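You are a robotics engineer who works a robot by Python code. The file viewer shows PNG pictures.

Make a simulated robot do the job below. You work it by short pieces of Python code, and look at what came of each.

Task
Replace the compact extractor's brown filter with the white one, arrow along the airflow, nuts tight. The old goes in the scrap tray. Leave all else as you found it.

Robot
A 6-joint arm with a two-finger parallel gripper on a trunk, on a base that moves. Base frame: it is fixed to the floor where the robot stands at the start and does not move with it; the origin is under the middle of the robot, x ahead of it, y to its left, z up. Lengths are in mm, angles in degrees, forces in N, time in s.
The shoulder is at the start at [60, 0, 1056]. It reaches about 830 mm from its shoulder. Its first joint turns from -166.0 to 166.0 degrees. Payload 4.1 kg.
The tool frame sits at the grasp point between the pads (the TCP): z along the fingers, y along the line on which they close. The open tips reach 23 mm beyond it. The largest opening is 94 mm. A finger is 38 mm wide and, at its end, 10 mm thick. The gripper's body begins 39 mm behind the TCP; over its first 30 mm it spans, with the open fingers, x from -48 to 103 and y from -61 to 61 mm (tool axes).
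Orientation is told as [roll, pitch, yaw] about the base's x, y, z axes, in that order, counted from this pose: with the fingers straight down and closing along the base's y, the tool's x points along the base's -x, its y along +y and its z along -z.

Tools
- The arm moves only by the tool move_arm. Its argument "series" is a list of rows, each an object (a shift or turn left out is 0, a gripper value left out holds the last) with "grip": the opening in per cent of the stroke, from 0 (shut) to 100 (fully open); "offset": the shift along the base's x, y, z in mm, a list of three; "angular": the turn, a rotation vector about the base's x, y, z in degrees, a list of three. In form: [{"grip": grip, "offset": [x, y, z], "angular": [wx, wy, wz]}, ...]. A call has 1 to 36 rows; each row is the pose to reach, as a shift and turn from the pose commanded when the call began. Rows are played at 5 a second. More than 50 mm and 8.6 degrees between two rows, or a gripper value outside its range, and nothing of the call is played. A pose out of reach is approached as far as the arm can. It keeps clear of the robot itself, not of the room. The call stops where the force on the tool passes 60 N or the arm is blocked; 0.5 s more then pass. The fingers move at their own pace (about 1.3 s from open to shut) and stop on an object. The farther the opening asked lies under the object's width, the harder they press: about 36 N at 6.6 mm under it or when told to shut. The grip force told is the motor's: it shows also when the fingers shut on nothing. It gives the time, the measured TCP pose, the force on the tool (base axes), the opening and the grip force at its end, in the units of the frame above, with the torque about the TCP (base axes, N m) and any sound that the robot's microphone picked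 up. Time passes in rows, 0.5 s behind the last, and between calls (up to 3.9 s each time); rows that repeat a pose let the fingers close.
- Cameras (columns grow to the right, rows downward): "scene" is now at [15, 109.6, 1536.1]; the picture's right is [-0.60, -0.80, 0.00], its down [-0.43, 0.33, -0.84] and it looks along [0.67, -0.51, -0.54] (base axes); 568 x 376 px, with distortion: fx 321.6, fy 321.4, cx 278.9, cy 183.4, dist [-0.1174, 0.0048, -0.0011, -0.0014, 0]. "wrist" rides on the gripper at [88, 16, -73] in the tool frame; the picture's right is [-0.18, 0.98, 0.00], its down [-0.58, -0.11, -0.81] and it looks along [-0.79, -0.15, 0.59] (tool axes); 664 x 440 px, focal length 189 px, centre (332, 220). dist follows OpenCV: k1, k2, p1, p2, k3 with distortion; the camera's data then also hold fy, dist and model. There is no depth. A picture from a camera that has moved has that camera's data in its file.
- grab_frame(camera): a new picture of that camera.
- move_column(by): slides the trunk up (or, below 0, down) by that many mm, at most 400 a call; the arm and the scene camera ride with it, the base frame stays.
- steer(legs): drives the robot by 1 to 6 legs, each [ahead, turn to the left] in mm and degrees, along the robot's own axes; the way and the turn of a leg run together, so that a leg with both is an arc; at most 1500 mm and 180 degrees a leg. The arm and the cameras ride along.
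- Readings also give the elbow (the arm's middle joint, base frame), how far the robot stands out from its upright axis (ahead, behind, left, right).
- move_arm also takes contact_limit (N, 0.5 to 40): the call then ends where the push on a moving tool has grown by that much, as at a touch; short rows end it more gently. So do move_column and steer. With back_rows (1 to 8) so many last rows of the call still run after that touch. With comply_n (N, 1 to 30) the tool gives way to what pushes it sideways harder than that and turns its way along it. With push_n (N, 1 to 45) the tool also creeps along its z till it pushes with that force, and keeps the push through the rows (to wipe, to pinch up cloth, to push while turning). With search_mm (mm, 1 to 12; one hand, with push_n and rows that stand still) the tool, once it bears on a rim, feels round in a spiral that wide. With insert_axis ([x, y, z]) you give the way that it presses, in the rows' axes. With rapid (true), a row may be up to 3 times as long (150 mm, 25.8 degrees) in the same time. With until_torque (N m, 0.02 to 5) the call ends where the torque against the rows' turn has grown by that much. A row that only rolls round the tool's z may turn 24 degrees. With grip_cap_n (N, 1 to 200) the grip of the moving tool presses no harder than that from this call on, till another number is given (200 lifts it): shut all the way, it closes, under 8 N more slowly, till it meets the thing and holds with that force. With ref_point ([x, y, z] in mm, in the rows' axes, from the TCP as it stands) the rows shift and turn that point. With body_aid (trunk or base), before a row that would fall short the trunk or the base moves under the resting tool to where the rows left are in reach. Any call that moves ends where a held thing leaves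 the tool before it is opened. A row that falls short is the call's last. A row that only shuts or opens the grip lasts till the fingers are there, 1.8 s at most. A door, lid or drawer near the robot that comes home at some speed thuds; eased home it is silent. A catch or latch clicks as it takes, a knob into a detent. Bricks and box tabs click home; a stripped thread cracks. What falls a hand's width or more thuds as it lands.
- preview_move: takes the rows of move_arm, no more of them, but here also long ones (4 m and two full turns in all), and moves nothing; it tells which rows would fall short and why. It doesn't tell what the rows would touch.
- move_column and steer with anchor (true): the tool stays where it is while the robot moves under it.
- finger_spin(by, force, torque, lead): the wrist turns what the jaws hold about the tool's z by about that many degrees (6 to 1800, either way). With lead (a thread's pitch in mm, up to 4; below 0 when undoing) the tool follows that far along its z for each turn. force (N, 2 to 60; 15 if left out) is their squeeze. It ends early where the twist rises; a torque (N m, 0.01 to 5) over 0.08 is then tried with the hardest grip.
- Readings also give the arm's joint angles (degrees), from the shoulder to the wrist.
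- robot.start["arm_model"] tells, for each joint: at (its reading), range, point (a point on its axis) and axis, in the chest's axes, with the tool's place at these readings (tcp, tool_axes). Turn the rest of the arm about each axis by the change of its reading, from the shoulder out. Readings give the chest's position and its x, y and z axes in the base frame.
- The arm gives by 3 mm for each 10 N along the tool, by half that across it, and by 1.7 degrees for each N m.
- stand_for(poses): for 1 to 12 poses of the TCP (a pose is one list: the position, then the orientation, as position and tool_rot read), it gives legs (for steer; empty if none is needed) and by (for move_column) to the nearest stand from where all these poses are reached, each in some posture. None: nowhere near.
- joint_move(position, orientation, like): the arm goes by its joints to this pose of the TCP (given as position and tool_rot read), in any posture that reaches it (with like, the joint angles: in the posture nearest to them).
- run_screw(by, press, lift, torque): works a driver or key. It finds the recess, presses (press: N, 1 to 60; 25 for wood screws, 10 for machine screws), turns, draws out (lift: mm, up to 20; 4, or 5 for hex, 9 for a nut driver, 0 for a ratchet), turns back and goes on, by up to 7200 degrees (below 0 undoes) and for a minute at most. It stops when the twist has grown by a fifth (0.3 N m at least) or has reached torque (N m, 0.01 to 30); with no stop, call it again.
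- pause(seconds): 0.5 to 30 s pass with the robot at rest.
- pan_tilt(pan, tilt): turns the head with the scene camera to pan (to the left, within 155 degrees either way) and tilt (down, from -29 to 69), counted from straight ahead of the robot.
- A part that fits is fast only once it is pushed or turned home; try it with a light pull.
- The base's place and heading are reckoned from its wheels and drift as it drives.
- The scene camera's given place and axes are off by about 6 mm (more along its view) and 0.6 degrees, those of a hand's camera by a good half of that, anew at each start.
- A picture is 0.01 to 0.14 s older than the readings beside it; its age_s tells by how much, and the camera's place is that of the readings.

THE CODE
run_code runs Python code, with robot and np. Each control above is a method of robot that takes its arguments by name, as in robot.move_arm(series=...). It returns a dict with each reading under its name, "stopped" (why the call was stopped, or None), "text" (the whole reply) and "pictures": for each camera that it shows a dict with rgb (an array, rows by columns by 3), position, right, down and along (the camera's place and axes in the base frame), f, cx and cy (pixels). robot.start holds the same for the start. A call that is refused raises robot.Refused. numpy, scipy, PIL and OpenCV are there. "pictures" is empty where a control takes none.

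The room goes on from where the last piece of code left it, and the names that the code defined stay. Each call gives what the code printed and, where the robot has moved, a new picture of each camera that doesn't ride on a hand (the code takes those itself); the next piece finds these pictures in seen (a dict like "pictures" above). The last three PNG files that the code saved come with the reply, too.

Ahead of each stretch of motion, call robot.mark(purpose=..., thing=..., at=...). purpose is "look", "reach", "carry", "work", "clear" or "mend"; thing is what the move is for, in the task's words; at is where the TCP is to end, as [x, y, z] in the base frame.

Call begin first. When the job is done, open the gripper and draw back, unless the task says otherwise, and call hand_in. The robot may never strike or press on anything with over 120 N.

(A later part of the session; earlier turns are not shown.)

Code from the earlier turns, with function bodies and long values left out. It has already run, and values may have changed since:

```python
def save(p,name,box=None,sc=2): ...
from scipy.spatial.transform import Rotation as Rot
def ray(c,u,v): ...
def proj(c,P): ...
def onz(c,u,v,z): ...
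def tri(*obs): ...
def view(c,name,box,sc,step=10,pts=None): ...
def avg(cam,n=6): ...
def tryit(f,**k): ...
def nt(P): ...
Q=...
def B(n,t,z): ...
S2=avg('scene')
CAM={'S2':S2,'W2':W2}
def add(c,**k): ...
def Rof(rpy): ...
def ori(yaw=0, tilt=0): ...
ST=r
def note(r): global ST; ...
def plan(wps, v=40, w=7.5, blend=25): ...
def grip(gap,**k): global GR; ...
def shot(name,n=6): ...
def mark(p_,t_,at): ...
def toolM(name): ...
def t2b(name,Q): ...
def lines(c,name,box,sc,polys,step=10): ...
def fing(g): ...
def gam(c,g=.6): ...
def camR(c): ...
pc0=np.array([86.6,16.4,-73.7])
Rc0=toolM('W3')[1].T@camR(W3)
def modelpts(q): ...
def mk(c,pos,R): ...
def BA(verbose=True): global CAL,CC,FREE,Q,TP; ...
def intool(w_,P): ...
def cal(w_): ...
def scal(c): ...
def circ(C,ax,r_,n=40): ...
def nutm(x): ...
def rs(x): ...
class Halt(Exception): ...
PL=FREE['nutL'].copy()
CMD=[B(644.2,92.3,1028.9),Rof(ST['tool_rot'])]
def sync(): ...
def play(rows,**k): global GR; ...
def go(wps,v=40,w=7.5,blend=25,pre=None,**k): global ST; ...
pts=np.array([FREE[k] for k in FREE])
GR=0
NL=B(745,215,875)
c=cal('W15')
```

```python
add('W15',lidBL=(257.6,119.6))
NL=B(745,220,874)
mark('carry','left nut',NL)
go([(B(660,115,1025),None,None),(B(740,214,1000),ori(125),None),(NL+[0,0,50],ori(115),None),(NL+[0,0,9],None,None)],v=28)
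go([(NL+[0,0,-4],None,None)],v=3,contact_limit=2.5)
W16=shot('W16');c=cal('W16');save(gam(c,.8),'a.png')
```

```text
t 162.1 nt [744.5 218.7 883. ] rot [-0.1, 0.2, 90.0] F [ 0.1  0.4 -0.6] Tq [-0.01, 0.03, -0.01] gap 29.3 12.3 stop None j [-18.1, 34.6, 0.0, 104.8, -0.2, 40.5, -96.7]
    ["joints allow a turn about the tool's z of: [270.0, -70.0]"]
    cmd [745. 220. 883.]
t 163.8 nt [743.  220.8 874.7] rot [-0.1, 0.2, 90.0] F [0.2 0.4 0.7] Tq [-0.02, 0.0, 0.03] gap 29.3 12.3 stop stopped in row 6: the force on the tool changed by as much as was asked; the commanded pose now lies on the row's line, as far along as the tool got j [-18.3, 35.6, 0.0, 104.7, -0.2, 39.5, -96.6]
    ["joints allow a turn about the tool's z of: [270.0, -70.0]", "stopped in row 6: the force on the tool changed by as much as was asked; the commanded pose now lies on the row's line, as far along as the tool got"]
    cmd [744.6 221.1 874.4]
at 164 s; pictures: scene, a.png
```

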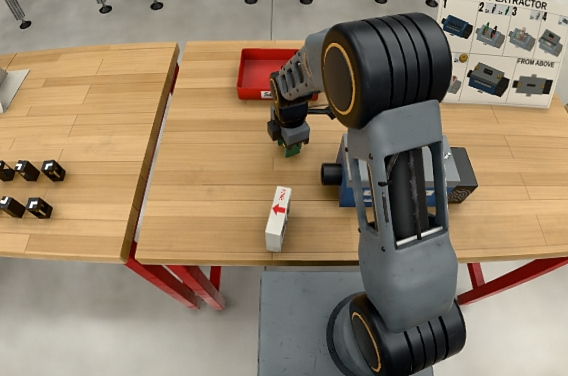

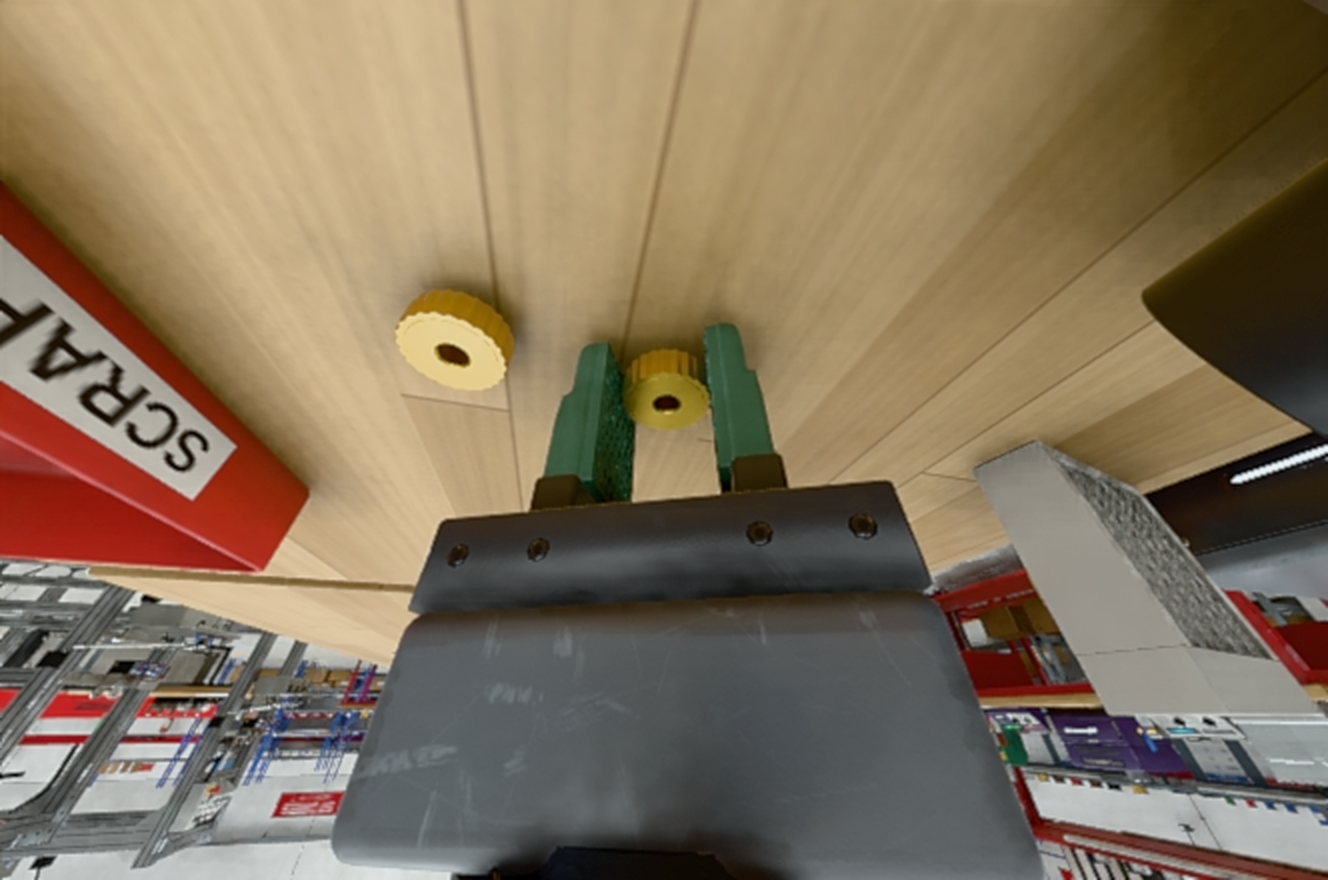

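```python
CMD[0]=B(745,220,874.4);CMD[1]=ori(115);NL=CMD[0].copy()
mark('clear','left nut',NL+[0,0,50])
grip(40)
BA(False);PH=B(Q['cn'],Q['ct'],992);print(nt(PH),Q['psi'])
mark('reach','lid handle',PH)
go([(NL+[0,0,60],None,None),(B(735,200,1030),ori(108),None),(PH+[0,0,45],ori(90),36),(PH+[0,0,30],None,None)],v=34,pre=[5])
W17=shot('W17');c=cal('W17');view(gam(c,.8),'a.png',(180,0,520,260),4,20,np.array([FREE[k] for k in FREE]))
```

```text
t 164.6 nt [745.  218.3 874.5] rot [-0.1, 0.2, 90.0] F [-0.2 -0.4 -0.5] Tq [-0.02, 0.03, 0.0] gap 40.6 0.0 stop None j [-18.2, 35.6, 0.0, 104.8, -0.2, 39.5, -96.7]
    ['mean force: [0.13, 0.16, 0.02]', "joints allow a turn about the tool's z of: [270.0, -70.0]"]
[643.6  -4.4 992. ] 0.15640768823237108
t 168.0 nt [ 643.2   -5.3 1021.5] rot [-0.1, 0.1, 65.4] F [ 0.5  0.2 -0.1] Tq [0.0, 0.02, -0.02] gap 37.3 0.1 stop None j [14.2, 1.5, 0.0, 124.3, 0.0, 54.1, -104.5]
    ["joints allow a turn about the tool's z of: [270.0, -60.0]"]
    cmd [ 643.6   -4.4 1022. ]
at 168 s; pictures: scene, a.png
```

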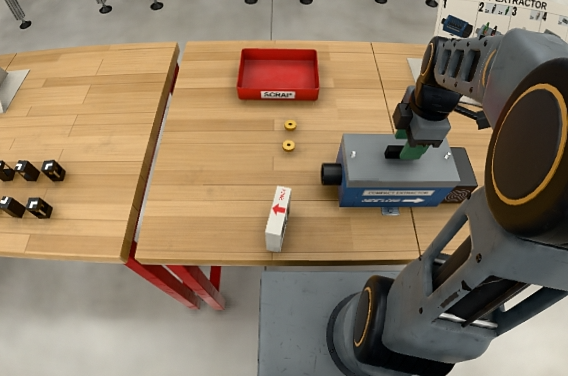

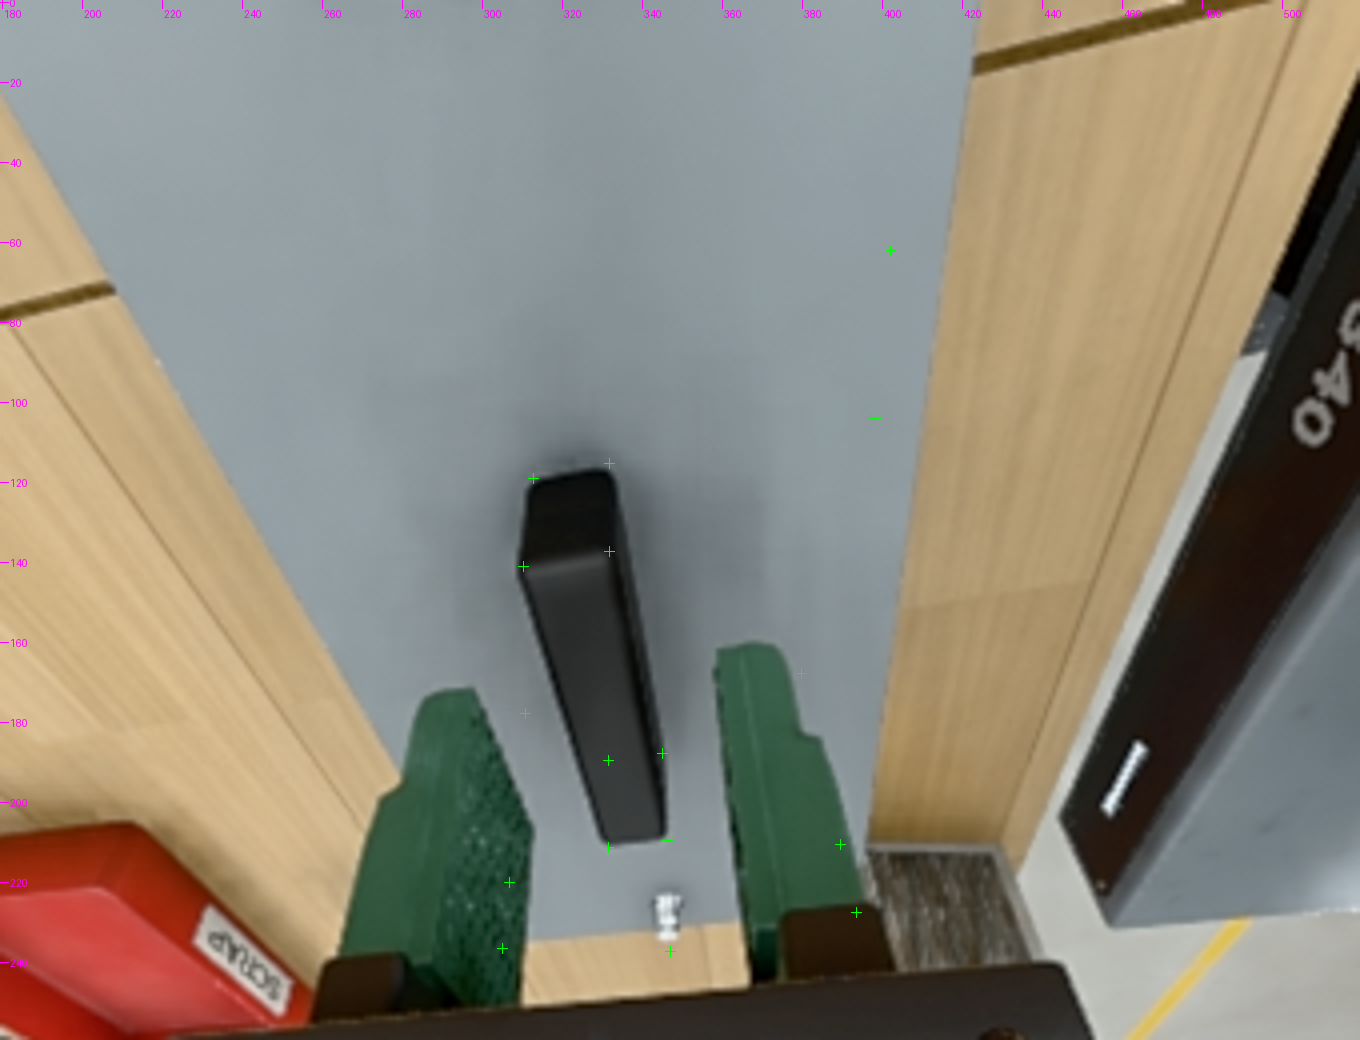

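```python
go([(PH,None,None)],v=14)
grip(0,grip_cap_n=30)
W18=shot('W18');cal('W18');S18=avg('scene');LID_ON=(CMD[0].copy(),CMD[1],dict(ST))
LD=B(815,-4.4,904)
mark('carry','lid',LD)
r=play([dict(grip=0,offset=[0,0,z]) for z in(1,3,6,10,15,20)],contact_limit=14)
W19=shot('W19');c=cal('W19');save(gam(c,.8),'a.png')
S19=avg('scene');view(S19,'b.png',(315,100,505,225),7)
```

```text
t 169.2 nt [643.   -4.7 993.9] rot [-0.1, 0.1, 65.4] F [ 0.1  0.6 -0.4] Tq [-0.01, -0.03, 0.0] gap 37.3 0.1 stop None j [14.1, 4.6, 0.0, 126.5, -0.1, 48.8, -104.5]
    ["joints allow a turn about the tool's z of: [270.0, -60.0]"]
    cmd [643.6  -4.4 992. ]
t 170.4 nt [643.5  -4.7 993.8] rot [-0.2, 0.1, 65.2] F [-0.4  0.2  1. ] Tq [-0.03, 0.02, 0.02] gap 15.7 29.0 stop None j [14.1, 4.7, 0.0, 126.4, -0.1, 48.9, -104.2]
    ['mean force: [0.24, -0.27, 0.19]', "joints allow a turn about the tool's z of: [270.0, -60.0]"]
t 172.1 nt [ 643.    -3.5 1011.6] rot [0.0, 0.1, 65.0] F [ 0.1 -0.2 -4.3] Tq [0.01, 0.03, 0.03] gap 15.6 29.0 stop None j [14.1, 2.5, 0.0, 124.9, -0.1, 52.5, -104.2]
    ["joints allow a turn about the tool's z of: [270.0, -60.0]"]
    cmd [ 643.6   -4.4 1012. ]
at 172 s; pictures: scene, a.png, b.png
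```

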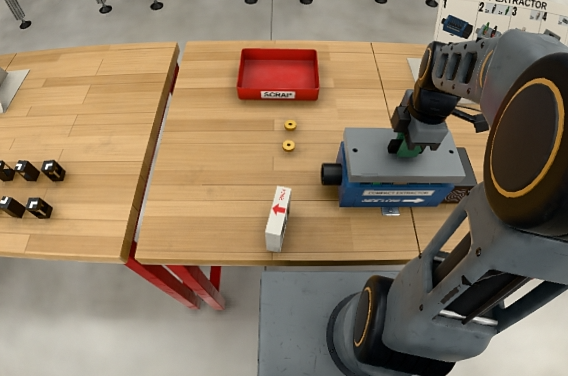

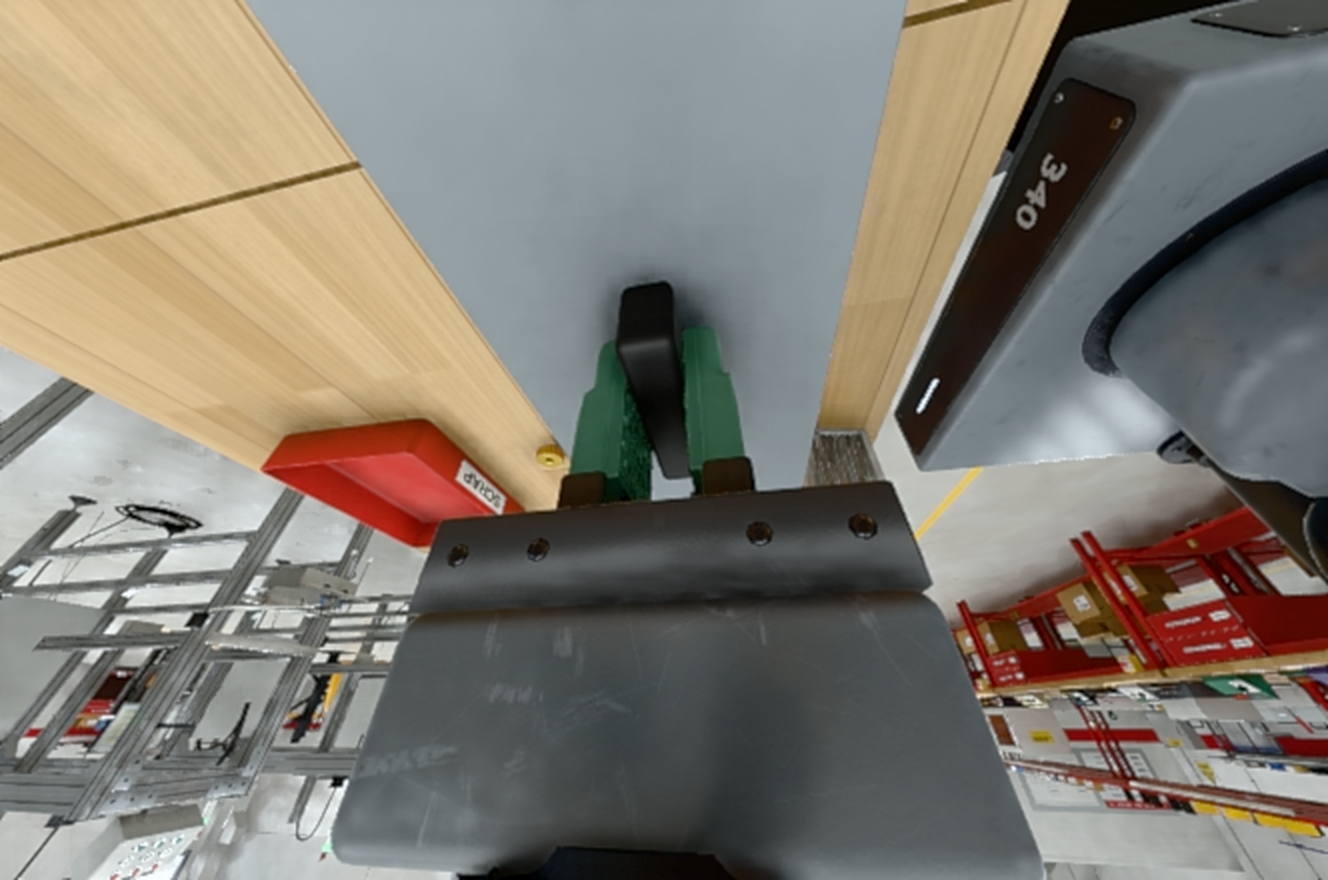

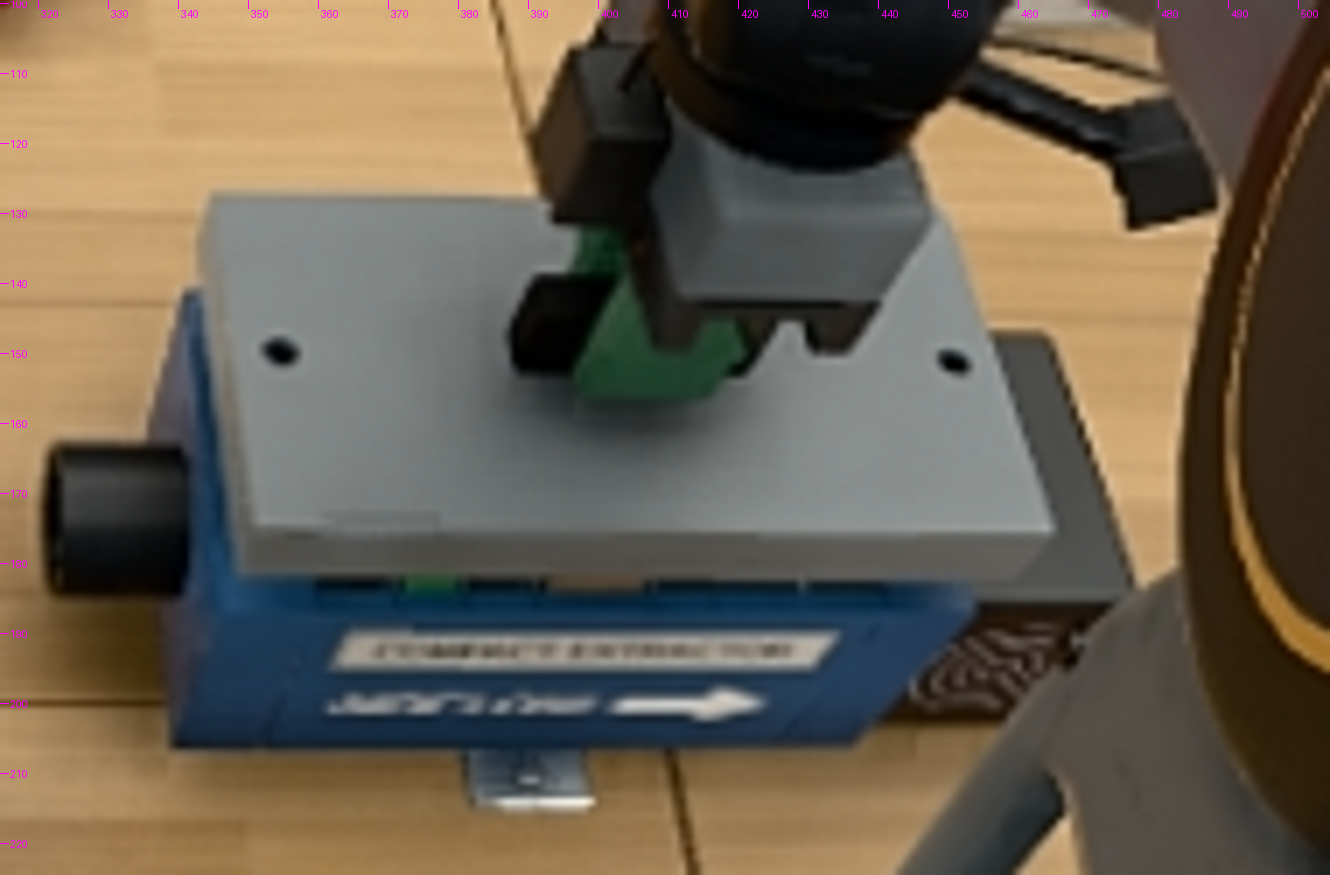

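```python
LD=B(805,-4.4,905.5)
go([(B(643.6,-4.4,1066),None,None),(B(795,-4.4,1066),None,None),(LD+[0,0,100],None,None),(LD+[0,0,10],None,None)],v=30,blend=18,pre=[6,14,23,33])
go([(LD+[0,0,-5],None,None)],v=3,contact_limit=4)
W20=shot('W20');c=cal('W20');save(gam(c,.8),'a.png')
```

```text
t 175.9 nt [804.8  -6.6 914.6] rot [0.1, 0.1, 65.0] F [-0.9 -0.5 -4.7] Tq [0.05, -0.02, 0.0] gap 15.6 29.3 stop None j [9.7, 37.2, 0.0, 93.2, -0.1, 49.5, -99.8]
    ["joints allow a turn about the tool's z of: [270.0, -70.0]"]
    cmd [805.   -4.4 915.5]
t 178.0 nt [803.1  -6.5 903.4] rot [0.1, 0.1, 65.0] F [ 0.  0. -3.] Tq [0.07, -0.12, 0.06] gap 15.7 28.7 stop stopped in row 7: the force on the tool changed by as much as was asked; the commanded pose now lies on the row's line, as far along as the tool got j [9.6, 38.5, 0.0, 93.3, -0.2, 48.2, -99.7]
    ["joints allow a turn about the tool's z of: [270.0, -70.0]", "stopped in row 7: the force on the tool changed by as much as was asked; the commanded pose now lies on the row's line, as far along as the tool got"]
    cmd [803.6  -5.7 903.2]
at 178 s; pictures: scene, a.png
```

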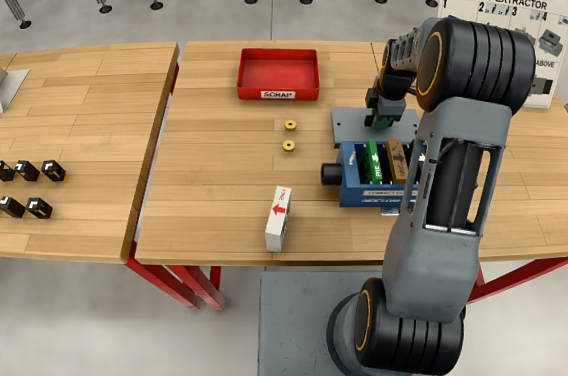

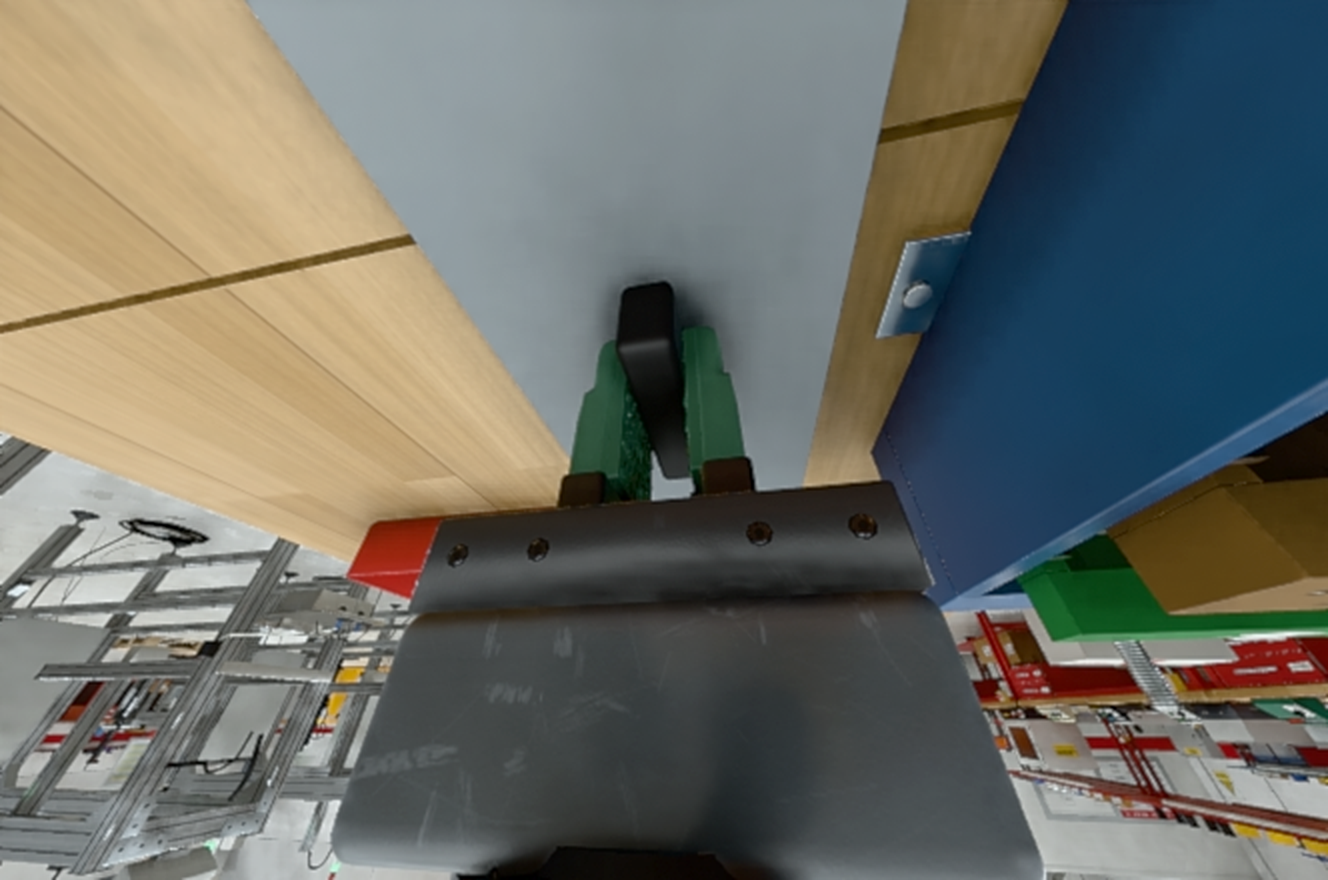

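```python
CMD[0]=B(805,-4.4,903.2);CMD[1]=ori(90);LD=CMD[0].copy()
S20=avg('scene');CAM['S20']=S20;view(gam(S20,.8),'a.png',(330,125,430,215),11)
view(gam(S2,.8),'b.png',(250,175,305,260),12)
view(gam(S2,.8),'c.png',(228,40,330,108),10)
```

```text
at 178 s; pictures: a.png, b.png, c.png
```

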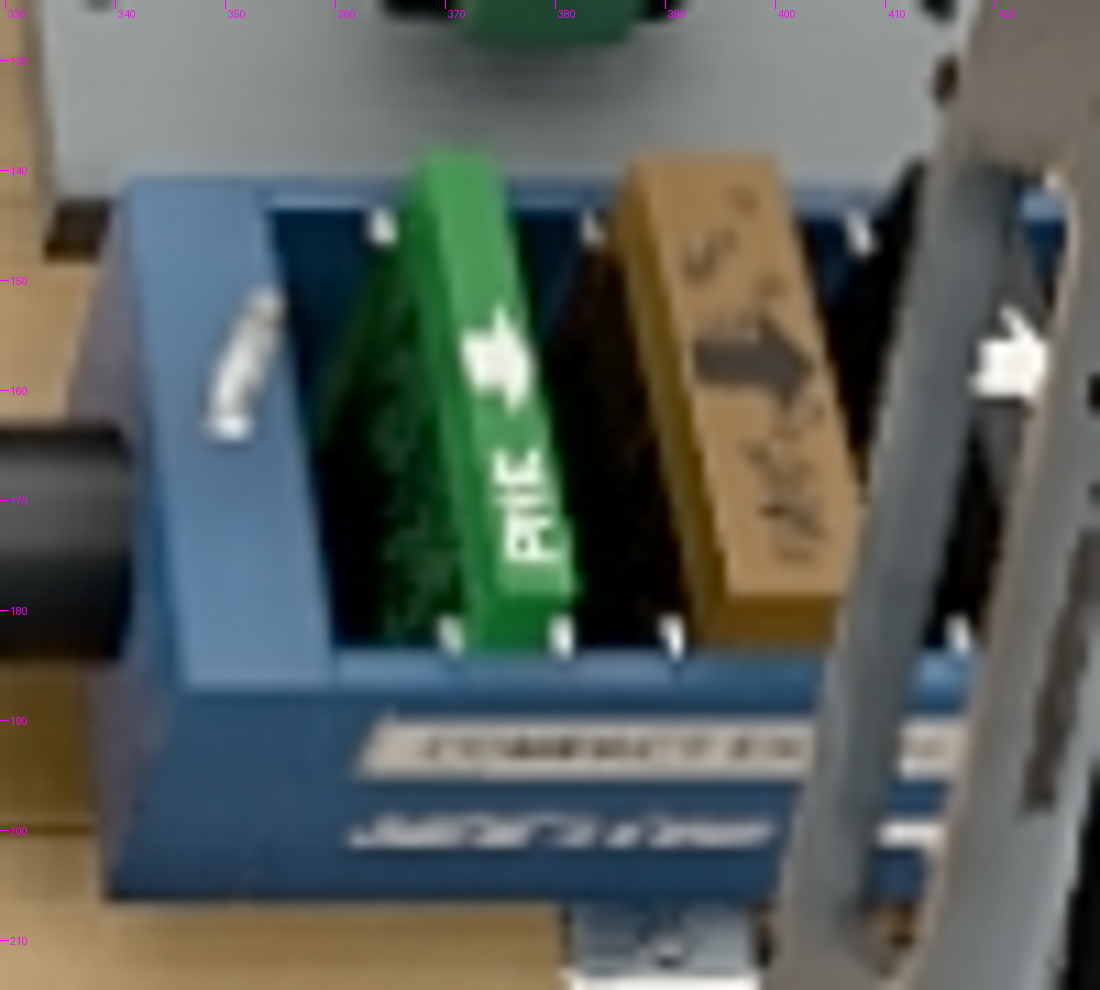

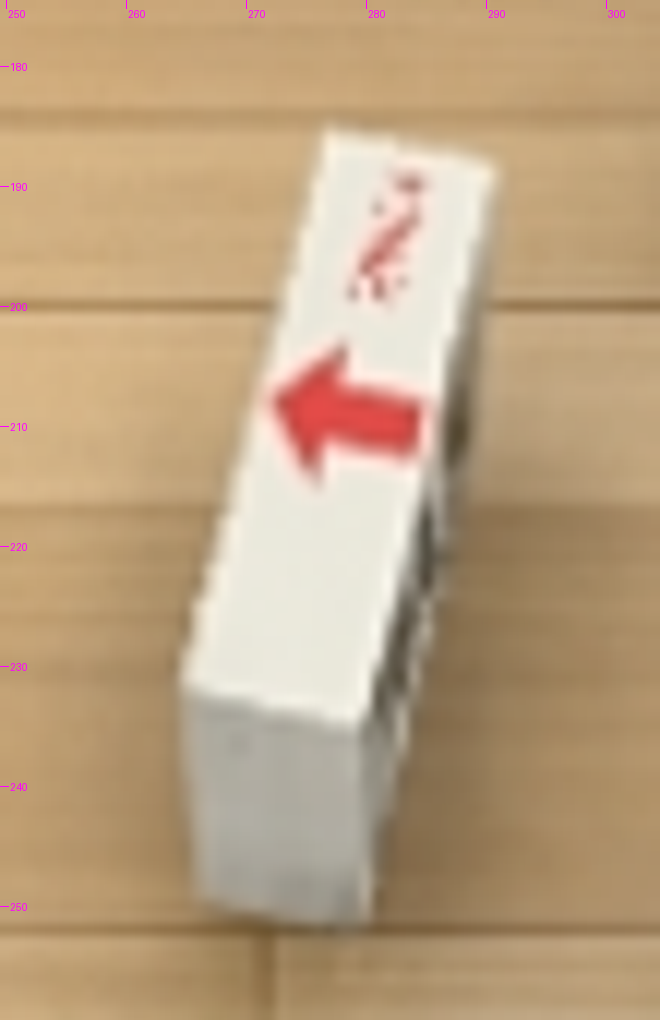

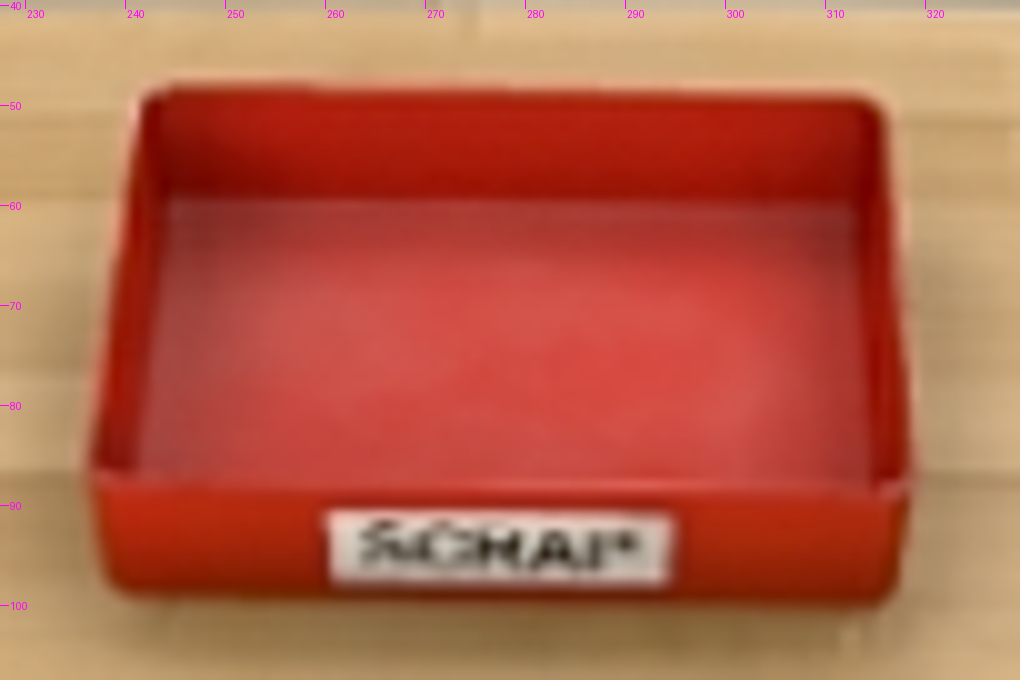

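```python
SC=CC['S2']
for n,u,v,z in [('brBL',387.4,138.3,958),('brBR',399.6,138.6,958),('brFL',395.6,178.3,958),('grBL',367.4,138,958),('grBR',374,138,958),('grFL',374.3,178.5,958),('grFR',382,178.5,958),('blkBL',412.3,139.2,958),
 ('ribF',390.7,181.8,935),('ribB',383.3,144.7,935),
 ('wFL',264.3,231.5,953),('wFR',279.6,235,953),('wBL',276.6,184.8,953),('wBR',291,187.8,953),('wbFL',265.8,249.3,850),('wbFR',280.3,252,850),
 ('tFLb',238,99,850),('tFRb',317,100.3,850),('tFLt',236.3,87.5,890),('tFRt',318.7,88.7,890),('tBLt',241.3,48,890),('tBRt',316,49,890),('tBLfloor',243.7,59.3,853),('tBRfloor',313,60,853),('nutR',290.5,124.5,865.5),('nutL',289,145,865.5)]:
    print(n,nt(onz(SC,u,v,z)))
print(nt(np.array(ST['chest position'])))
def prev(pl):
    rows=[dict(grip=GR,offset=(p_-CMD[0]).tolist(),angular=np.degrees((r_*CMD[1].inv()).as_rotvec()).tolist()) for p_,r_ in pl]
    return robot.preview_move(series=rows)['text']
for tl in (0,10,15,20,25):
    print(tl,prev([(B(644,-4,1100),ori(0,tl)),(B(985,215,1010),ori(0,tl)),(B(985,215,955),ori(0,tl))]))
```

```text
brBL [693.7  12.  958. ]
brBR [693.3 -14.6 958. ]
brFL [594.8  12.2 958. ]
grBL [693.8  55.3 958. ]
grBR [694.  41. 958.]
grFL [594.2  55.1 958. ]
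grFR [594.2  39.7 958. ]
blkBL [692.3 -42.5 958. ]
ribF [600.3  14.2 935. ]
ribB [693.9  14.6 935. ]
wFL [485.9 266.8 953. ]
wFR [479.4 239.4 953. ]
wBL [582.1 245.8 953. ]
wBR [575.6 218.1 953. ]
wbFL [486.9 268.3 850. ]
wbFR [481.2 238.2 850. ]
tFLb [911.8 356.3 850. ]
tFRb [907.5 139.7 850. ]
tFLt [914.3 356.6 890. ]
tFRt [910.4 138.8 890. ]
tBLt [1080.6  355.4  890. ]
tBRt [1076.6  136.1  890. ]
tBLfloor [1075.4  351.4  853. ]
tBRfloor [1072.8  142.2  853. ]
nutR [807.5 214.  865.5]
nutL [743.  218.4 865.5]
[ 254.8   78.2 1055.8]
0 would fall short: row 2, 3 (row 2: the arm is stretched; short by 53.0 mm and 0.0 degrees; no clear posture reaches the last pose from here; it does with the base 100.0 mm ahead and 0.0 to the left; it does with the tool turned by [-13.0, -27.0, 0.0] degrees about the base axes; with body_aid the robot looks for a place from which the rows are in reach)
10 would fall short: row 2, 3 (row 2: the arm is stretched; short by 16.0 mm and 0.0 degrees; no clear posture reaches the last pose from here; it does with the base 100.0 mm ahead and 0.0 to the left; it does with the tool turned by [10.0, -28.0, 4.0] degrees about the base axes; with body_aid the robot looks for a place from which the rows are in reach)
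15 every row is in reach
20 every row is in reach
25 every row is in reach
at 178 s; pictures: scene
```

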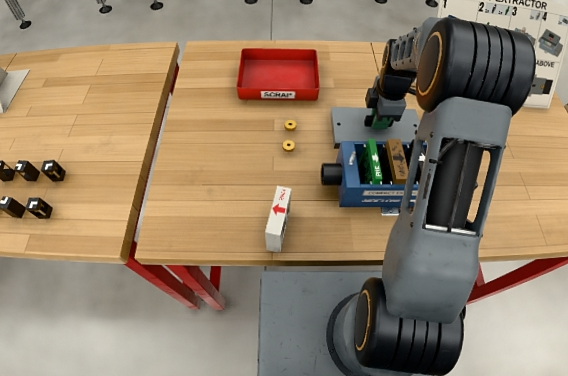

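```python
mark('clear','lid',LD+[0,0,50])
grip(36)
PB=B(640,-1.5,958)
mark('reach','brown filter',PB)
go([(LD+[0,0,50],None,None),(B(790,-4,1030),ori(70,3),None),(PB+[0,0,65],ori(0,20),41),(PB+[0,0,45],None,None)],v=32,pre=[5])
W21=shot('W21');c=cal('W21');view(gam(c,.7),'a.png',(140,40,520,260),3.5,20,np.array([FREE[k] for k in FREE if k[:3] in('low','stu','bot')]))
```

```text
t 178.7 nt [803.2  -6.5 903.4] rot [0.0, 0.1, 65.0] F [ 0.1 -0.2 -0.4] Tq [-0.01, 0.04, -0.02] gap 36.0 0.1 stop None j [9.6, 38.5, 0.0, 93.3, -0.1, 48.2, -99.7]
    ['mean force: [-0.44, -0.07, -0.86]', "joints allow a turn about the tool's z of: [270.0, -70.0]"]
t 182.9 nt [ 639.6   -1.9 1001.2] rot [0.1, -19.9, -25.0] F [0.7 0.1 0. ] Tq [-0.02, -0.01, 0.01] gap 42.1 0.0 stop None j [16.8, -5.7, 0.0, 138.2, 12.0, 28.8, -26.5]
    ["joints allow a turn about the tool's z of: [200.0, -140.0]"]
    cmd [ 640.    -1.5 1003. ]
at 183 s; pictures: scene, a.png
```

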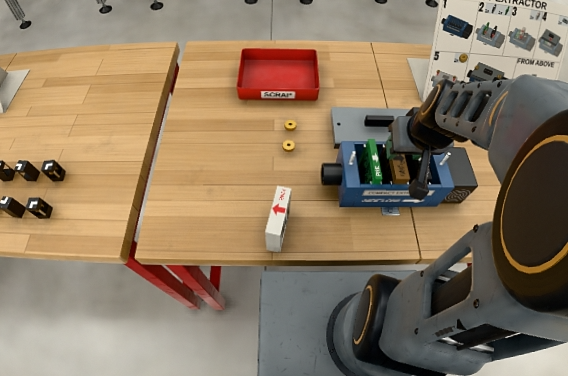

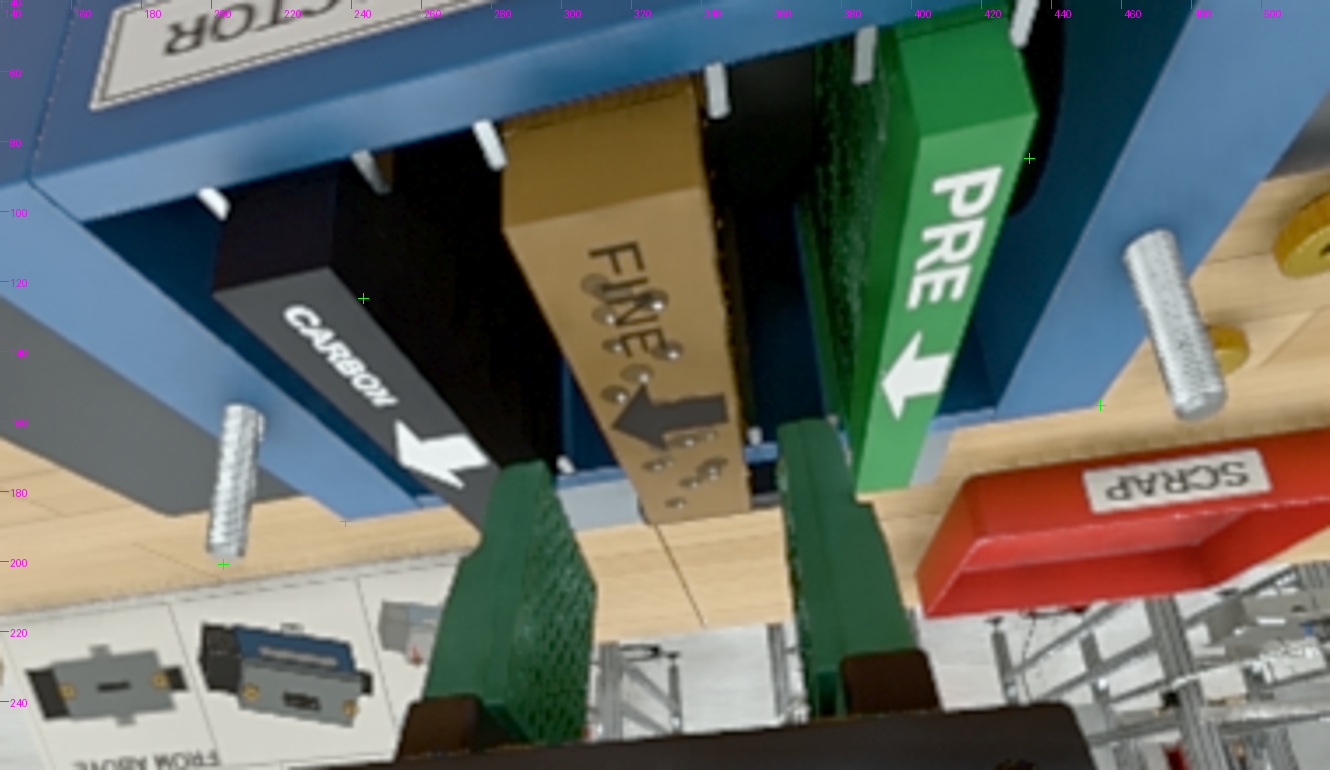

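```python
c=CC['W21']
view(gam(c,.7),'a.png',(265,50,365,125),12)
view(gam(c,.7),'b.png',(290,150,370,200),14)
for n,a_,b_ in [('brBL',(353.7,185),(387.4,138.3)),('brBR',(325,189.3),(399.6,138.6)),('brFL',(340,92.3),(395.6,178.3)),('grFL',(435.5,71.3),(374.3,178.5)),('grFR',(402,78.3),(382,178.5))]:
    P,e=tri((c,*a_),(SC,*b_));print(n,nt(P),e)
for z in (956,958,960):
    print(z,[nt(onz(c,u,v,z))[:2].tolist() for u,v in[(353.7,185),(325,189.3),(340,92.3),(283.3,104.7)]])
```

```text
brBL [694.5  11.7 956.7] [0.2, 0.2]
brBR [694.9 -16.  956.4] [0.6, 0.6]
brFL [595.1  11.9 957.5] [0.0, 0.0]
grFL [595.7  54.3 956.2] [0.3, 0.3]
grFR [594.4  39.6 957.9] [0.1, 0.1]
956 [[695.8, 11.8], [696.3, -16.8], [596.4, 11.9], [596.4, -16.6]]
958 [[691.7, 11.9], [692.2, -16.1], [594.7, 12.0], [594.7, -15.9]]
960 [[687.6, 12.0], [688.1, -15.3], [593.0, 12.0], [593.1, -15.1]]
at 183 s; pictures: a.png, b.png
```

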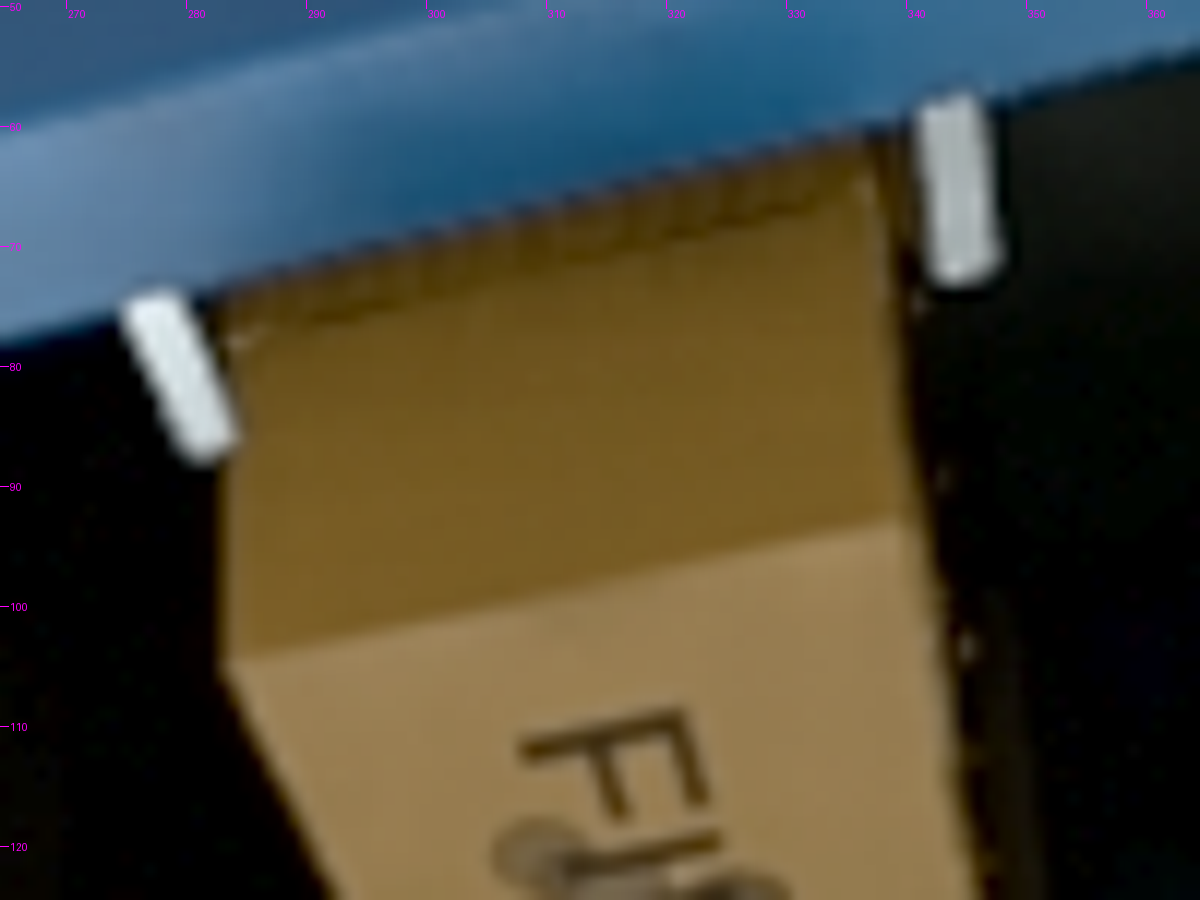

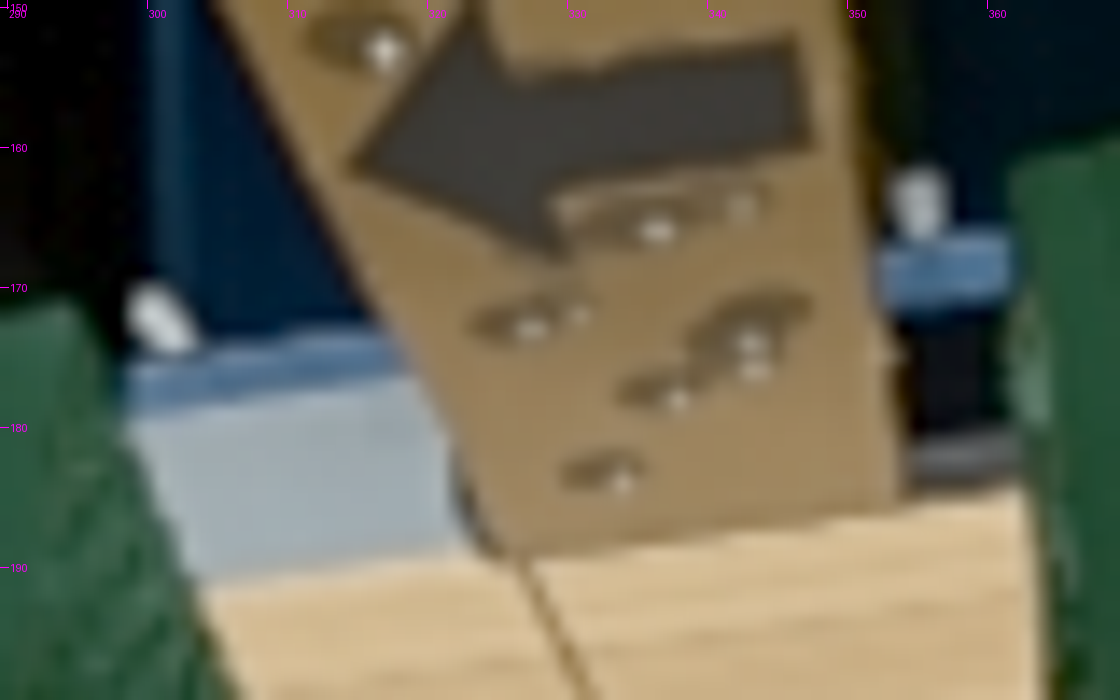

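```python
PB=B(640,-2.2,958)
r=go([(PB+[0,0,28],None,None),(PB,None,None)],v=14,blend=8)
grip(0,grip_cap_n=22)
W22=shot('W22');c=cal('W22');view(gam(c,.7),'a.png',(140,40,520,260),3.5,20)
TR=B(985,225,955)
mark('carry','brown filter',TR)
r=go([(PB+[0,0,100],None,None)],v=12,contact_limit=12)
W23=shot('W23');c=cal('W23');save(gam(c,.7),'b.png')
```

```text
t 184.4 nt [638.9  -2.9 958.5] rot [0.1, -19.9, -24.9] F [-0.4 -1.   0.1] Tq [0.0, 0.04, 0.01] gap 42.1 0.0 stop None j [17.0, 1.1, 0.0, 141.0, 17.5, 19.7, -32.7]
    ["joints allow a turn about the tool's z of: [200.0, -140.0]"]
    cmd [640.   -2.2 958. ]
t 185.7 nt [638.8  -2.5 958.5] rot [0.1, -19.9, -24.8] F [0.4 0.3 0. ] Tq [-0.02, 0.0, -0.04] gap 27.6 20.9 stop None j [16.9, 1.1, 0.0, 141.0, 17.5, 19.6, -32.7]
    ['mean force: [0.02, 0.49, 0.09]', "joints allow a turn about the tool's z of: [200.0, -140.0]"]
t 190.1 nt [ 639.4   -3.6 1058.1] rot [0.1, -19.9, -24.9] F [ 0.5 -0.2 -1.8] Tq [-0.01, -0.02, 0.01] gap 27.6 21.4 stop None j [17.1, -11.8, 0.0, 133.2, 9.1, 39.9, -23.3]
    ["joints allow a turn about the tool's z of: [190.0, -150.0]"]
    cmd [ 640.    -2.2 1058. ]
at 190 s; pictures: scene, a.png, b.png
```

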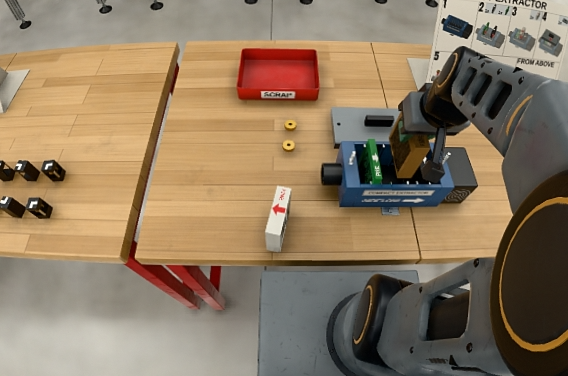

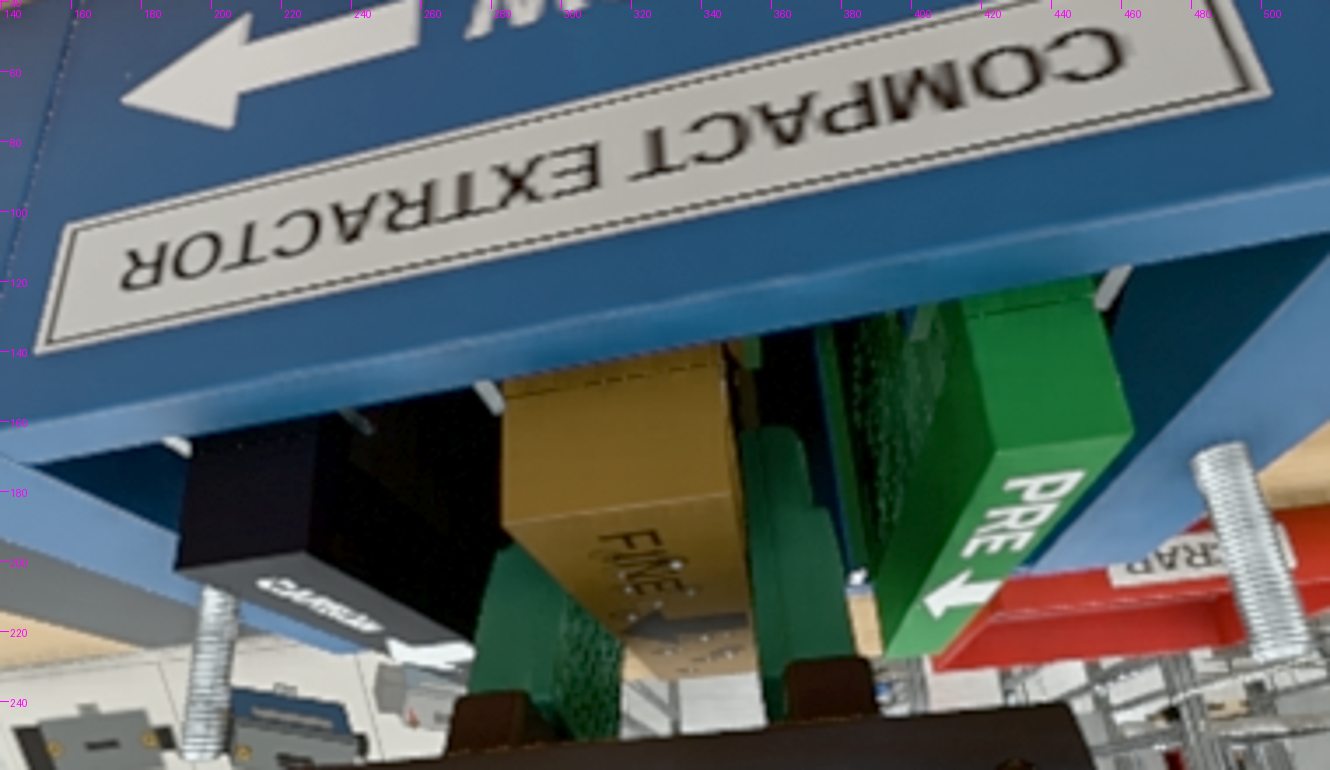

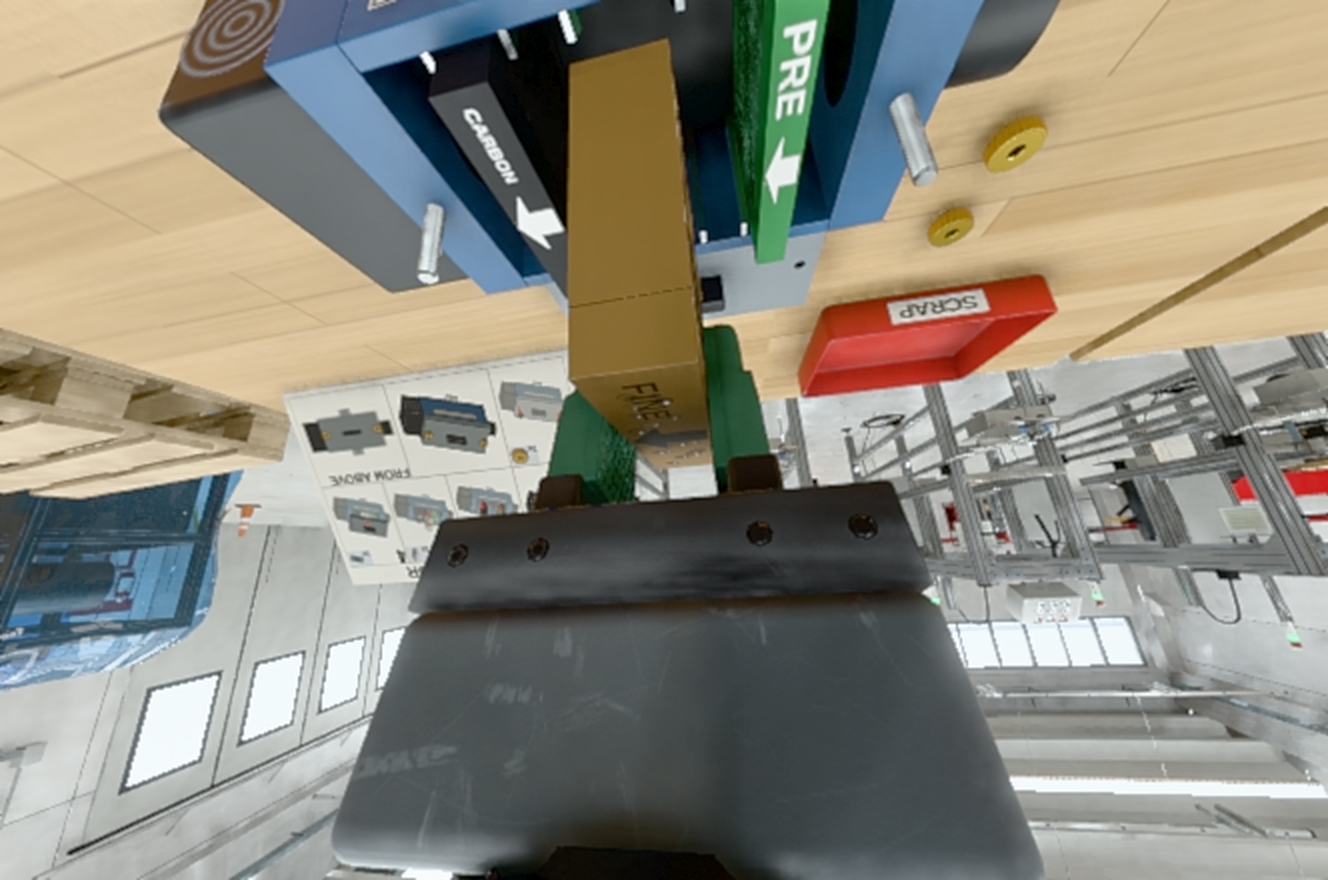

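```python
c=CC['W23']
tp=[B(911.8,356.3,850),B(907.5,139.7,850),B(914.3,356.6,890),B(910.4,138.8,890),B(1080.6,355.4,890),B(1076.6,136.1,890)]
view(gam(c,.8),'a.png',(385,120,545,210),8,10,np.array(tp))
TR=B(987,230,958)
wp=[(PB+[0,0,145],None,None),(B(720,40,1103),None,None),(TR+[-8,3,75],None,None),(TR+[0,0,12],None,None)]
go(wp,v=32,blend=20,dry=True)
```

```text
19 every row is in reach
at 190 s; pictures: scene, a.png
```

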